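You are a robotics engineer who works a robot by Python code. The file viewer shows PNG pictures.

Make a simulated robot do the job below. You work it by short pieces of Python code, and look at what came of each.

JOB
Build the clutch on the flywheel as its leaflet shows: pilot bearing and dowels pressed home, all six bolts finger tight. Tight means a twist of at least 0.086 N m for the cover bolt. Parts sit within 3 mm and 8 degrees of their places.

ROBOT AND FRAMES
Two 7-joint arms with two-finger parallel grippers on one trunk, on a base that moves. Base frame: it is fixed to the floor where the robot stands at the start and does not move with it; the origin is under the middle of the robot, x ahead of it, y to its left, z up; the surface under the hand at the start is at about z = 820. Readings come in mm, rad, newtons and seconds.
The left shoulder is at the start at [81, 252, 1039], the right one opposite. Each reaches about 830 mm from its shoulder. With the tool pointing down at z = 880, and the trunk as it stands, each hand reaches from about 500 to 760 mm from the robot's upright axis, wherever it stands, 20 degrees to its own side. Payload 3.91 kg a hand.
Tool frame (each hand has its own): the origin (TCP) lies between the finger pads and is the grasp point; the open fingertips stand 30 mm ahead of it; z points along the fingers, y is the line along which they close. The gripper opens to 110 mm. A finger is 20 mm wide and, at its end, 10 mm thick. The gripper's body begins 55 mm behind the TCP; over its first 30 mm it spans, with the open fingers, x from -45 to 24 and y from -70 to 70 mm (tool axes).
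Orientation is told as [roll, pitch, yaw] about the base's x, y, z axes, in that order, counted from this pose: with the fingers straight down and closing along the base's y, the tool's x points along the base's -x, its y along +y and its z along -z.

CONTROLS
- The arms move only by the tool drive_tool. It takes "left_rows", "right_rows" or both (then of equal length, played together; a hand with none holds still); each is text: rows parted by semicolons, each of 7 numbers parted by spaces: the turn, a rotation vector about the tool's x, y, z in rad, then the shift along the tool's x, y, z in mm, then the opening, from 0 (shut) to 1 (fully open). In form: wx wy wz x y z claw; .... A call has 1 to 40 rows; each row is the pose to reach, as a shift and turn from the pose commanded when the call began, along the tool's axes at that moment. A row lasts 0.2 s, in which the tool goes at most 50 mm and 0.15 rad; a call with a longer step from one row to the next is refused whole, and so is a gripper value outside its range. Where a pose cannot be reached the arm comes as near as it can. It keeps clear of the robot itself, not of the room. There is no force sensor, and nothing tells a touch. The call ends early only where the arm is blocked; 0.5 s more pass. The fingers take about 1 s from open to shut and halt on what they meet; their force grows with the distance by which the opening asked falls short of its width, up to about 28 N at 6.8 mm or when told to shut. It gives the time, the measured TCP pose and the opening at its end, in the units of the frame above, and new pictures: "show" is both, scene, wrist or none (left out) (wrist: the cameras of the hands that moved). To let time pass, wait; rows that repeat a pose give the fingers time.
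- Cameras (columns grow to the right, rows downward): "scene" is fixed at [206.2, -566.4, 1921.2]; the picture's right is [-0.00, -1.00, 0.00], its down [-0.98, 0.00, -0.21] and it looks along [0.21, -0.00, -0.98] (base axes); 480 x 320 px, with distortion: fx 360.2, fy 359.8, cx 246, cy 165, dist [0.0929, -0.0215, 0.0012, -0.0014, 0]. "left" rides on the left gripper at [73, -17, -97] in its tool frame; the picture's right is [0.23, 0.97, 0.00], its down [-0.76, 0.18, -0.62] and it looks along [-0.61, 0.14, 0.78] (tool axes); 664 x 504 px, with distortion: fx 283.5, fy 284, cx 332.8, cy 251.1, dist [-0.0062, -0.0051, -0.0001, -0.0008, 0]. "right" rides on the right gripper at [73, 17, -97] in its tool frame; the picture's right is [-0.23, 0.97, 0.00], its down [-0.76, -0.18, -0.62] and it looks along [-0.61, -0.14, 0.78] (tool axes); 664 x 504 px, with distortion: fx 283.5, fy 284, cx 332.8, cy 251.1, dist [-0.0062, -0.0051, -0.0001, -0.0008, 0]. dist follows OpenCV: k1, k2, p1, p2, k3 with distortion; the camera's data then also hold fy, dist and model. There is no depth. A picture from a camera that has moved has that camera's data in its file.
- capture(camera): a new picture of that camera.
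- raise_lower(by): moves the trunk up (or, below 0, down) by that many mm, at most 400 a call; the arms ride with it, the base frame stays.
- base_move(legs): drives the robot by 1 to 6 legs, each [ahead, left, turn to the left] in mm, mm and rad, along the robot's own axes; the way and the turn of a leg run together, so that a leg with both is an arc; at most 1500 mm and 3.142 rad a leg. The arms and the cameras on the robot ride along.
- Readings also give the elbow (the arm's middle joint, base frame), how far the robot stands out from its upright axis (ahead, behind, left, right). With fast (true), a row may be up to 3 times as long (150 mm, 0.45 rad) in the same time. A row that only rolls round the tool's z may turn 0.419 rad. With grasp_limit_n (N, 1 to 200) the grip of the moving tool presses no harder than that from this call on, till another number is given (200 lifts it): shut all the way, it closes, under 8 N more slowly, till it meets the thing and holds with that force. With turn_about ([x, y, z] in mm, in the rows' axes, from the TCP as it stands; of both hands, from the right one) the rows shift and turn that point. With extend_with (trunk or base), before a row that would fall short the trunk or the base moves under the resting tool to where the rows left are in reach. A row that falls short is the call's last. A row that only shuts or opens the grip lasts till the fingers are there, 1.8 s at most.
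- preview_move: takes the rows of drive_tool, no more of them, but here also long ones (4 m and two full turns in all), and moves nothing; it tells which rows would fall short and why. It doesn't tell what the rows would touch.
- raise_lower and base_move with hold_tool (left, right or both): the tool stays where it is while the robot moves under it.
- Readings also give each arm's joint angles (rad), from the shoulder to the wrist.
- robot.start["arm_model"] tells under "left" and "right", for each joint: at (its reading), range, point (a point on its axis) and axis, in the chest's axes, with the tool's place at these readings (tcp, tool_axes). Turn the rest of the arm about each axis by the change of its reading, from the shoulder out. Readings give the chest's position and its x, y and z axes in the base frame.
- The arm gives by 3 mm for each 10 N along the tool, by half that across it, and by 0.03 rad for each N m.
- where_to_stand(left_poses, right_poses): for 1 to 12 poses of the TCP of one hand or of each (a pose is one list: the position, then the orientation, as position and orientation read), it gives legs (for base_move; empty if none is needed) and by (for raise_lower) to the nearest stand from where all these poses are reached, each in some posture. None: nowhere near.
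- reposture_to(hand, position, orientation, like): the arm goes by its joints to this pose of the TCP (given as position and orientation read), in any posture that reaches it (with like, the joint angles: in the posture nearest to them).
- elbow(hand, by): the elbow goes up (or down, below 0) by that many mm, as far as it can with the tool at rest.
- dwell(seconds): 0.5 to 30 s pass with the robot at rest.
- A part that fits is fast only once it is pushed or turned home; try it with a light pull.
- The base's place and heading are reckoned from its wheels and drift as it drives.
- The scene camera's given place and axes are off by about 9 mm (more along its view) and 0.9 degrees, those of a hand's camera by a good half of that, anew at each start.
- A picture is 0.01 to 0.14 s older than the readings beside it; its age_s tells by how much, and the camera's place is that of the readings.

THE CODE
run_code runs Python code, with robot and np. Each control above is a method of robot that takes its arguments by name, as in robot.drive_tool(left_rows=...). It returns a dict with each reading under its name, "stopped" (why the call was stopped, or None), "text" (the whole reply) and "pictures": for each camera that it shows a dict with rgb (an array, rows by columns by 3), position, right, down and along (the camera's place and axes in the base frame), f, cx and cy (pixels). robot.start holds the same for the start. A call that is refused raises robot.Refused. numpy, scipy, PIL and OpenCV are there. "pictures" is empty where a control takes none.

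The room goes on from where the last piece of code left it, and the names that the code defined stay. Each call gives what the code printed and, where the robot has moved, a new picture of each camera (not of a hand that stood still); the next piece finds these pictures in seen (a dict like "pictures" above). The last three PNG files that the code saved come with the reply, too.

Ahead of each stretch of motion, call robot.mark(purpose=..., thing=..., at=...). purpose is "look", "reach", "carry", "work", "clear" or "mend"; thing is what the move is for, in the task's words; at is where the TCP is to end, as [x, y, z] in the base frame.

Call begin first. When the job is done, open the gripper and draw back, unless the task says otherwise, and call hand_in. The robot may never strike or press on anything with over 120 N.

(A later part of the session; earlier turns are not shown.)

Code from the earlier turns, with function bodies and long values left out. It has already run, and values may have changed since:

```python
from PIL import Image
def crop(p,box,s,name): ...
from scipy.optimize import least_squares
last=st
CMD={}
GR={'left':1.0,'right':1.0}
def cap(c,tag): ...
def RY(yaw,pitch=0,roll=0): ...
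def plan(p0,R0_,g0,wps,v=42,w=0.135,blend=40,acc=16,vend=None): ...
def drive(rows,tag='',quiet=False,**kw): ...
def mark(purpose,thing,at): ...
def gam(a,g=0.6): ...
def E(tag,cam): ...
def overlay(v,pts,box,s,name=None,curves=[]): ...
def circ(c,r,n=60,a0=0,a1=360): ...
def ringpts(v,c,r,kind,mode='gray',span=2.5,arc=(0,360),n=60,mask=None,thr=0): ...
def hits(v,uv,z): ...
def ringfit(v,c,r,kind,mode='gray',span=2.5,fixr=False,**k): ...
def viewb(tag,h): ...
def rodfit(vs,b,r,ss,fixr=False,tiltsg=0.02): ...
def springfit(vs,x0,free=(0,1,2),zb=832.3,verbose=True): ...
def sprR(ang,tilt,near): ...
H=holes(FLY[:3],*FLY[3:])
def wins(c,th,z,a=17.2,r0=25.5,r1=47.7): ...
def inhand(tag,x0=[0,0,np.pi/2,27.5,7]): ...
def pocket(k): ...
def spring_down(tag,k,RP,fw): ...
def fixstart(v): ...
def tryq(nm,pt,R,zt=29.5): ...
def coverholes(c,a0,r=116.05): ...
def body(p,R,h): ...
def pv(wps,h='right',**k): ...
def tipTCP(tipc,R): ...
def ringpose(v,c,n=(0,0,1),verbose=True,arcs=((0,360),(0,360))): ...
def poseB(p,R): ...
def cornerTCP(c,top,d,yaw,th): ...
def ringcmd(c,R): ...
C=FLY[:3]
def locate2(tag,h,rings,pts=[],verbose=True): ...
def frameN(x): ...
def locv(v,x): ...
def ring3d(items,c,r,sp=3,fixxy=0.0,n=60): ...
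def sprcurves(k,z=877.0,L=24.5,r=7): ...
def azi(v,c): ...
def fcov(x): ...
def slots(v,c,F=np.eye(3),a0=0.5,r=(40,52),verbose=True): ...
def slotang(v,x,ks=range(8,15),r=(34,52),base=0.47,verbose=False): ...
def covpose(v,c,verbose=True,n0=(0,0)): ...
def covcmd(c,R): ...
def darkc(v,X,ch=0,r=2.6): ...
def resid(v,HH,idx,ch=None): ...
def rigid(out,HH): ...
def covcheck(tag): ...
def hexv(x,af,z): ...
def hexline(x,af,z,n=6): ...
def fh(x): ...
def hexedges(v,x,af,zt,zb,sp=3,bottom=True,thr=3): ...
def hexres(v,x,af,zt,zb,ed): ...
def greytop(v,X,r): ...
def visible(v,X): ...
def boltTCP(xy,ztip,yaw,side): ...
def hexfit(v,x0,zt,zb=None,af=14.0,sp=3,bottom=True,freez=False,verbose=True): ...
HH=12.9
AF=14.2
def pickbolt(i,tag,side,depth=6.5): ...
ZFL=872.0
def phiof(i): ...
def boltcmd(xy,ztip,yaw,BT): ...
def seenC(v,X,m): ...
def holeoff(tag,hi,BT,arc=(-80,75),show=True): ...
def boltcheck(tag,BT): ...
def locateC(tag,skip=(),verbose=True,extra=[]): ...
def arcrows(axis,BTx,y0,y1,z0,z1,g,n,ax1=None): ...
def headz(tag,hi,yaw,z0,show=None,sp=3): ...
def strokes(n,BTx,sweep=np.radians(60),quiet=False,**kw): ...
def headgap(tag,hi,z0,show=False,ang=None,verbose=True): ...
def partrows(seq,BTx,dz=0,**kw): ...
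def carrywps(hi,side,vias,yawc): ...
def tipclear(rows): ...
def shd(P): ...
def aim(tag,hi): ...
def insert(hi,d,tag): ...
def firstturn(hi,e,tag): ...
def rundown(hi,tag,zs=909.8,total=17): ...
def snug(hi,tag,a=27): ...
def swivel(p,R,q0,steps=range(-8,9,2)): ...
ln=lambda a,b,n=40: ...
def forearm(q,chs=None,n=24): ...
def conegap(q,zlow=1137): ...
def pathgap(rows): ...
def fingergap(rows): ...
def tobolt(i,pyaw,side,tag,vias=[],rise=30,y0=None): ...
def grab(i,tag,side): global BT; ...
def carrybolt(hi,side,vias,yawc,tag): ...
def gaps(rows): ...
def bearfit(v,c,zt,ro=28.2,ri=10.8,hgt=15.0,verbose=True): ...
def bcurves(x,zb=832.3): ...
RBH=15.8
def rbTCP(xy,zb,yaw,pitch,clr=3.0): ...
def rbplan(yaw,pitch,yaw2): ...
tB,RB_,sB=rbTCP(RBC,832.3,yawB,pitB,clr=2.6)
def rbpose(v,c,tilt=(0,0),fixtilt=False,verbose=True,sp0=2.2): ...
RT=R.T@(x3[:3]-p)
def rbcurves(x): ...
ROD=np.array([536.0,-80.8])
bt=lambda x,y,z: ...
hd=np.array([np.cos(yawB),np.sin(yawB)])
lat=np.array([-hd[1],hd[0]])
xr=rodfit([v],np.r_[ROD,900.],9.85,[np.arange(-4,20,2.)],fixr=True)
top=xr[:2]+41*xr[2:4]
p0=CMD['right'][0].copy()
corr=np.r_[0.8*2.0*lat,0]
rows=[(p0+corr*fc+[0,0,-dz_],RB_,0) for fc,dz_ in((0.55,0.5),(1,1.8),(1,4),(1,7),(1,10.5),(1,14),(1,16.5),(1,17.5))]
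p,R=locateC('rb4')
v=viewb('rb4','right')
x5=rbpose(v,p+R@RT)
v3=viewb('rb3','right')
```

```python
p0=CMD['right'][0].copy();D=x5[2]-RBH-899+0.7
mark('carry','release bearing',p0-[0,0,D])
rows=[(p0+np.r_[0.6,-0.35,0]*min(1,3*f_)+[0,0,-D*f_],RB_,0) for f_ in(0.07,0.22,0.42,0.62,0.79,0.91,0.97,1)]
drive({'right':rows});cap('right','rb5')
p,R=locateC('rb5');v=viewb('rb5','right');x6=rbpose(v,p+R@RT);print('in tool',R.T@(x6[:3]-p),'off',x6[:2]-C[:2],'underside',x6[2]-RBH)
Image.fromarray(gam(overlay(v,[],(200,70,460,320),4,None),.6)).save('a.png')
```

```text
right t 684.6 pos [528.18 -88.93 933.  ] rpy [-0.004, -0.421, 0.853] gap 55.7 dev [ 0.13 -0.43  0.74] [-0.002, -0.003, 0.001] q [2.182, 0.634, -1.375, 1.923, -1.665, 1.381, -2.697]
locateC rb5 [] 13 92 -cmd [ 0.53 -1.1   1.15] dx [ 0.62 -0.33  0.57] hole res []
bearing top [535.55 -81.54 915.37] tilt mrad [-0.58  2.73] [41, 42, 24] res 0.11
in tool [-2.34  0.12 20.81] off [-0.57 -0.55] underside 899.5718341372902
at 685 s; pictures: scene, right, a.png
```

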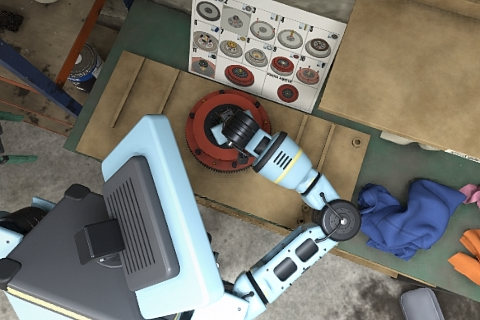

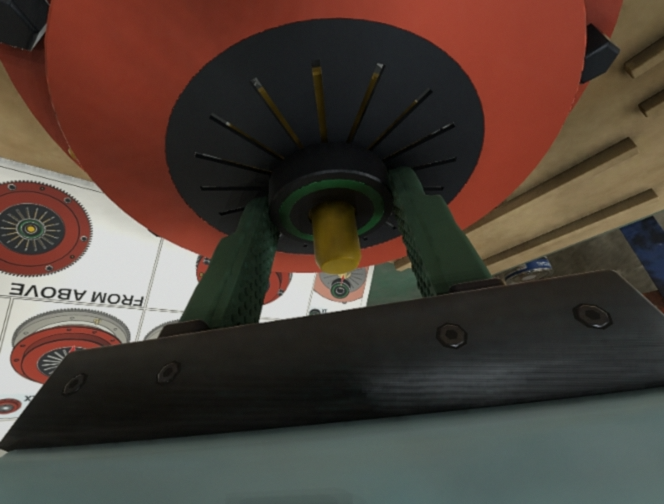

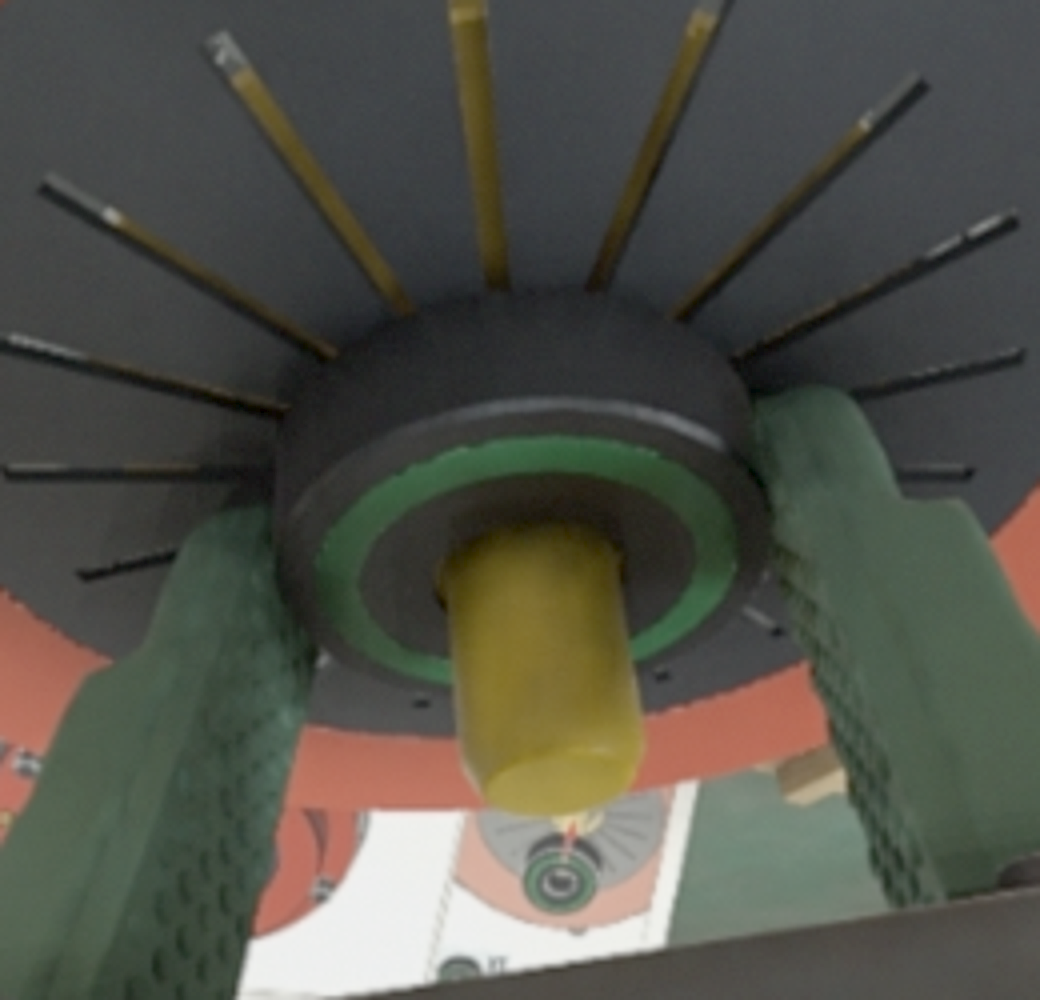

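```python
p0=CMD['right'][0].copy();pe=np.array([440,-200,1020.]);Re=RY(0.85,-0.25)
wps=[(p0+[-8,-9,52],RB_,0.72,26),(pe,Re,1.0,36)]
GRs=GR['right'];GR['right']=0.68;txt=pv(wps,blend=16);rows=plan(p0,RB_,0.68,wps,blend=16);GR['right']=GRs;m=pathgap(rows);print(len(rows),txt,m)
if 'every' in txt and m>20:
    mark('clear','release bearing',pe);drive({'right':[(p0,RB_,0.68)]+rows});cap('right','z1');cap('scene','z1');cap('left','z1')
    v=viewb('z1','right');Image.fromarray(gam(overlay(v,[],(170,60,500,320),4,None),.65)).save('a.png')
    crop(gam(E('z1','scene')['p']['rgb'],.8),(175,75,285,185),8,'b.png')
```

```text
8 every row is in reach 63.71280298577811
right t 687.1 pos [ 438.83 -199.63 1019.9 ] rpy [0.003, -0.252, 0.851] gap 110.1 dev [-1.17  0.37 -0.1 ] [0.003, 0.001, 0.002] q [2.361, 0.911, -1.244, 2.11, -1.3, 1.682, -2.733]
at 687 s; pictures: scene, right, a.png, b.png
```

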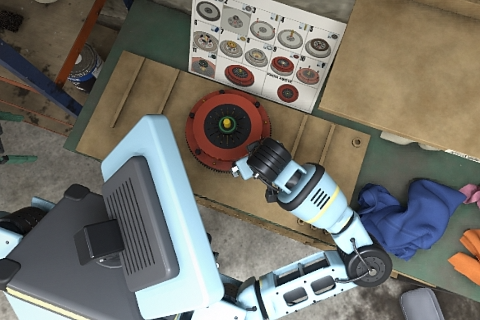

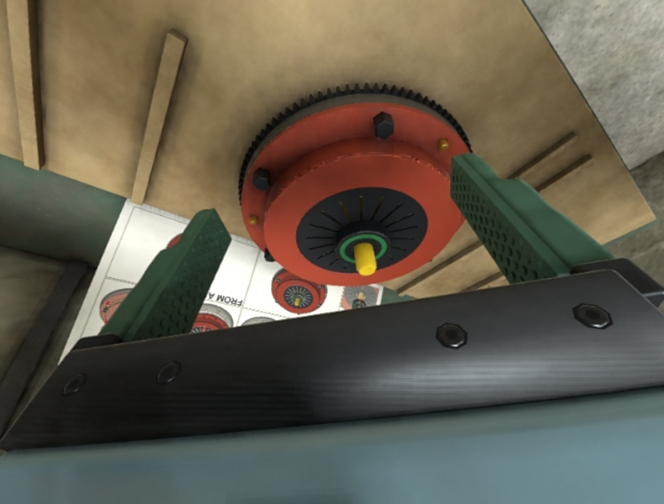

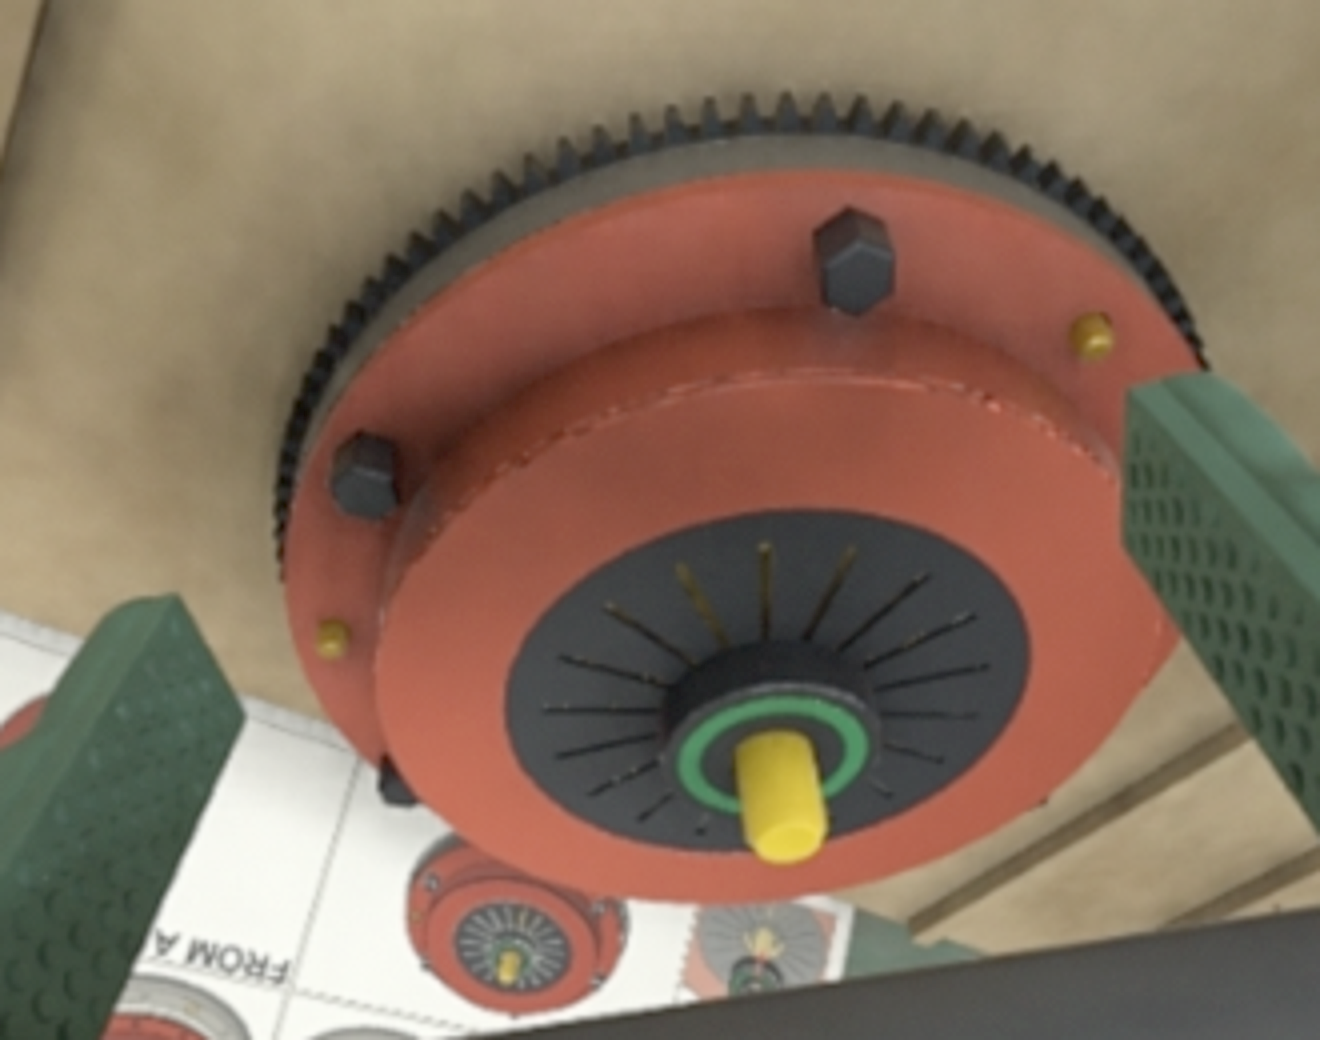

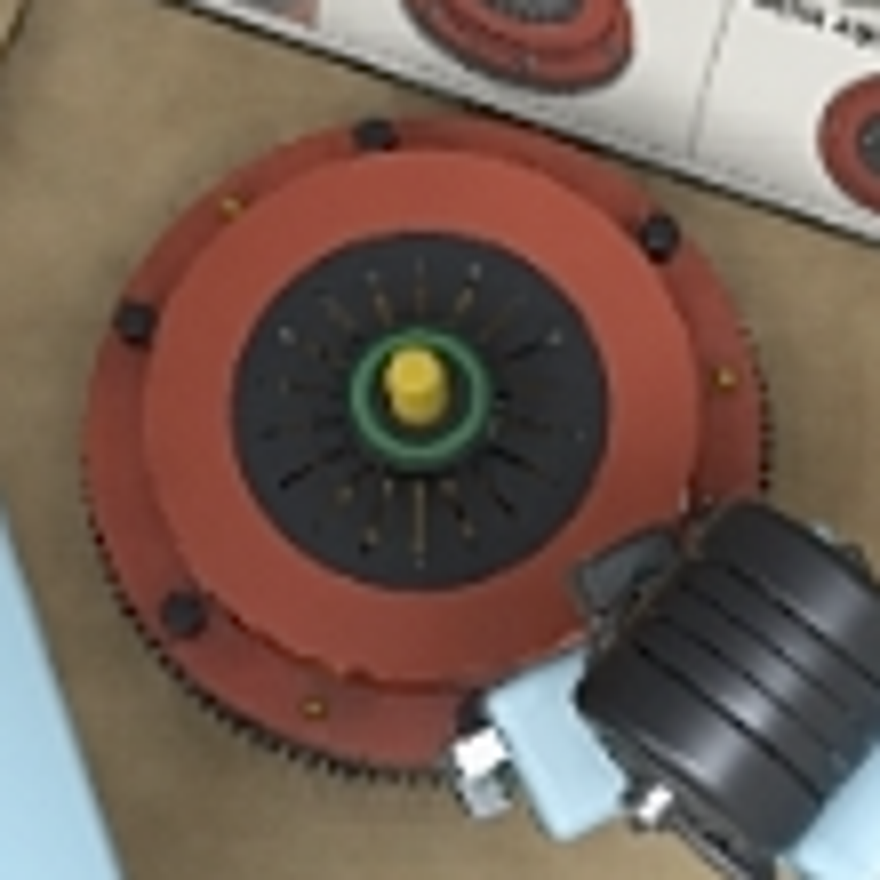

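```python
p,R=locateC('z1');v=viewb('z1','right');x7=rbpose(v,np.r_[C[:2],914.8]);print('bearing off centre',x7[:2]-C[:2],'underside',x7[2]-RBH)
for hi in(3,4):
    best_=None
    for a0 in(0,15,30,45):
        try:
            x,z=hexfit(v,np.r_[H[hi][:2],np.radians(a0)],ZFL+HH,af=AF)
        except Exception as ex: pass
s0=robot.start['pictures']['scene']['rgb'];s1=E('z1','scene')['p']['rgb']
crop(np.vstack([s0,s1]),(0,0,480,640),2.5,'a.png')
print(last['left_finger_gap'],last['right_finger_gap'])
```

```text
locateC z1 [] 22 118 -cmd [-0.51 -0.08  0.03] dx [ 0.35 -0.4   0.34] hole res []
bearing top [535.32 -81.8  915.49] tilt mrad [-10.19  -4.96] [43, 42, 37] res 0.09
bearing off centre [-0.79 -0.8 ] underside 899.6938996690524
hex [ 436.39 -140.4 ] ang 14.3 dz 0.00 24 res 0.04
hex [ 436.38 -140.4 ] ang 14.1 dz 0.00 24 res 0.02
hex [ 436.37 -140.39] ang 14.7 dz 0.00 24 res 0.06
hex [ 436.38 -140.41] ang 75.6 dz 0.00 24 res 0.10
hex [ 537.57 -197.48] ang 16.7 dz 0.00 24 res 0.09
hex [ 537.59 -197.43] ang 15.2 dz 0.00 24 res 0.06
hex [ 537.58 -197.41] ang 13.8 dz 0.00 24 res 0.11
hex [ 537.55 -197.43] ang 15.2 dz 0.00 24 res 0.06
110.1 110.1
at 687 s; pictures: a.png
```

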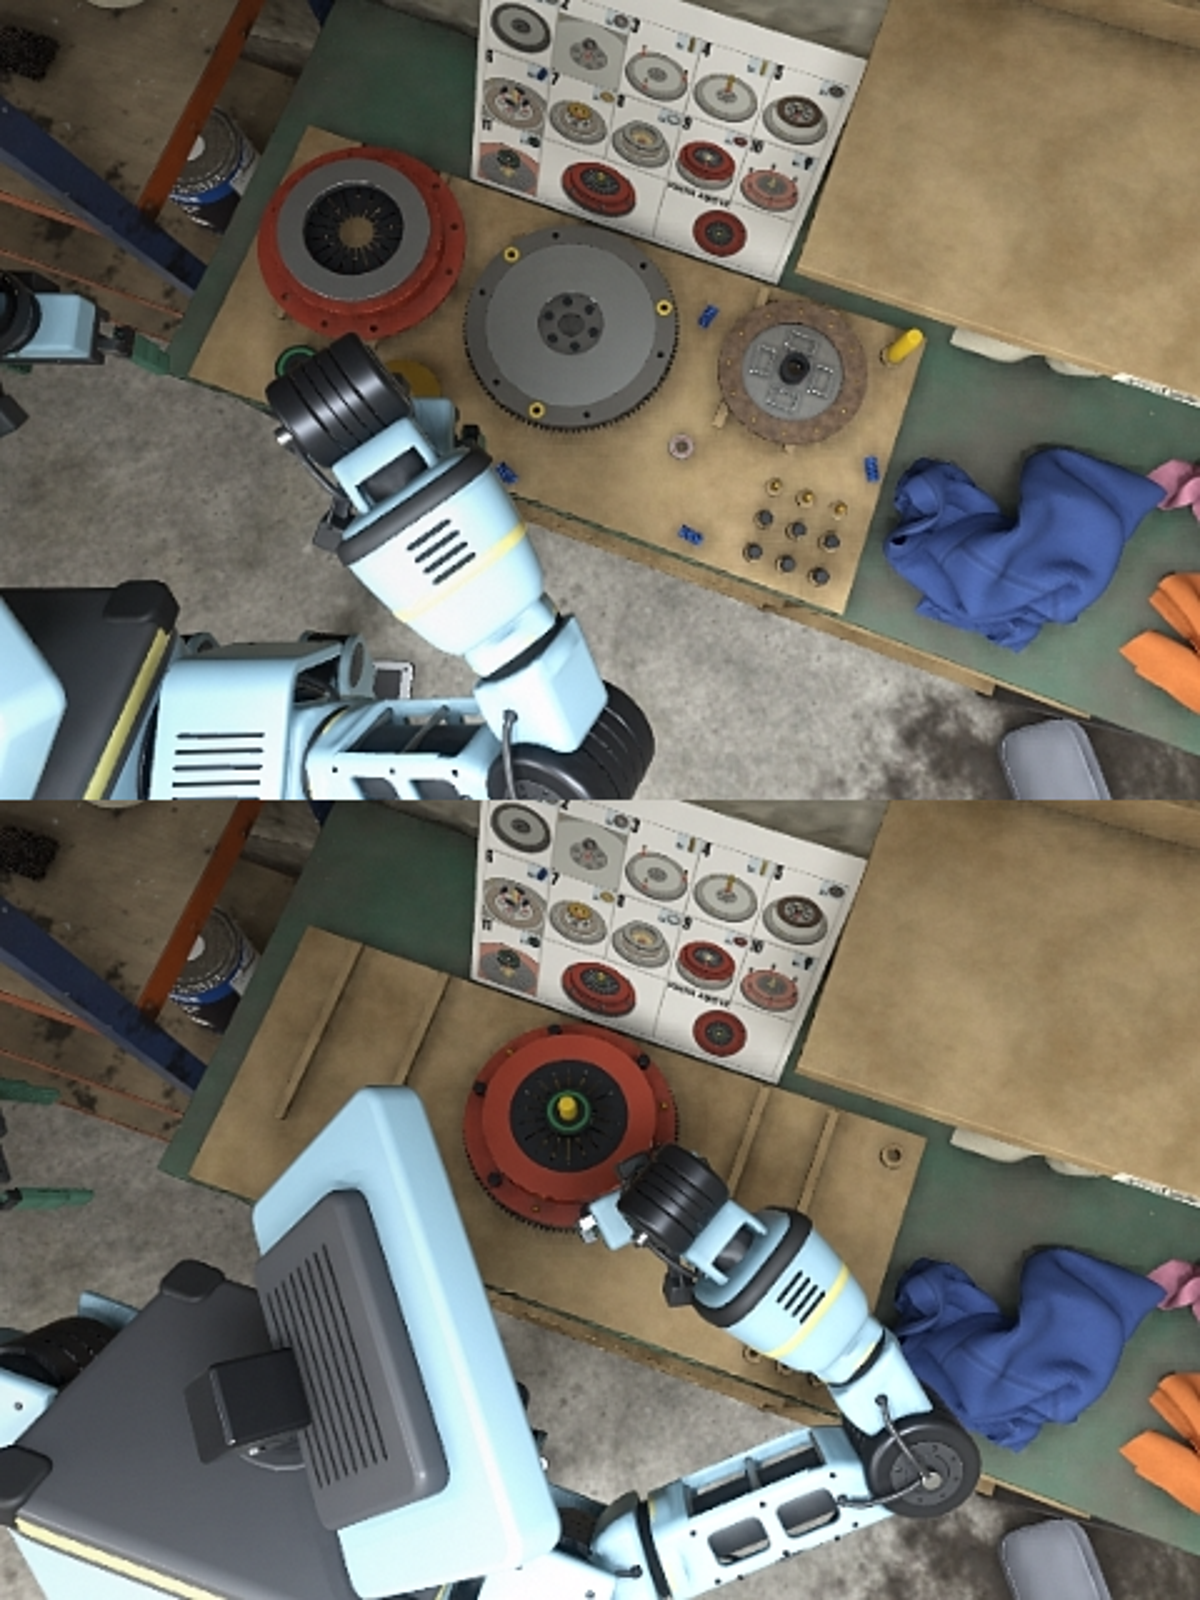

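Request:
hand_in()

```text
Handed in.
```

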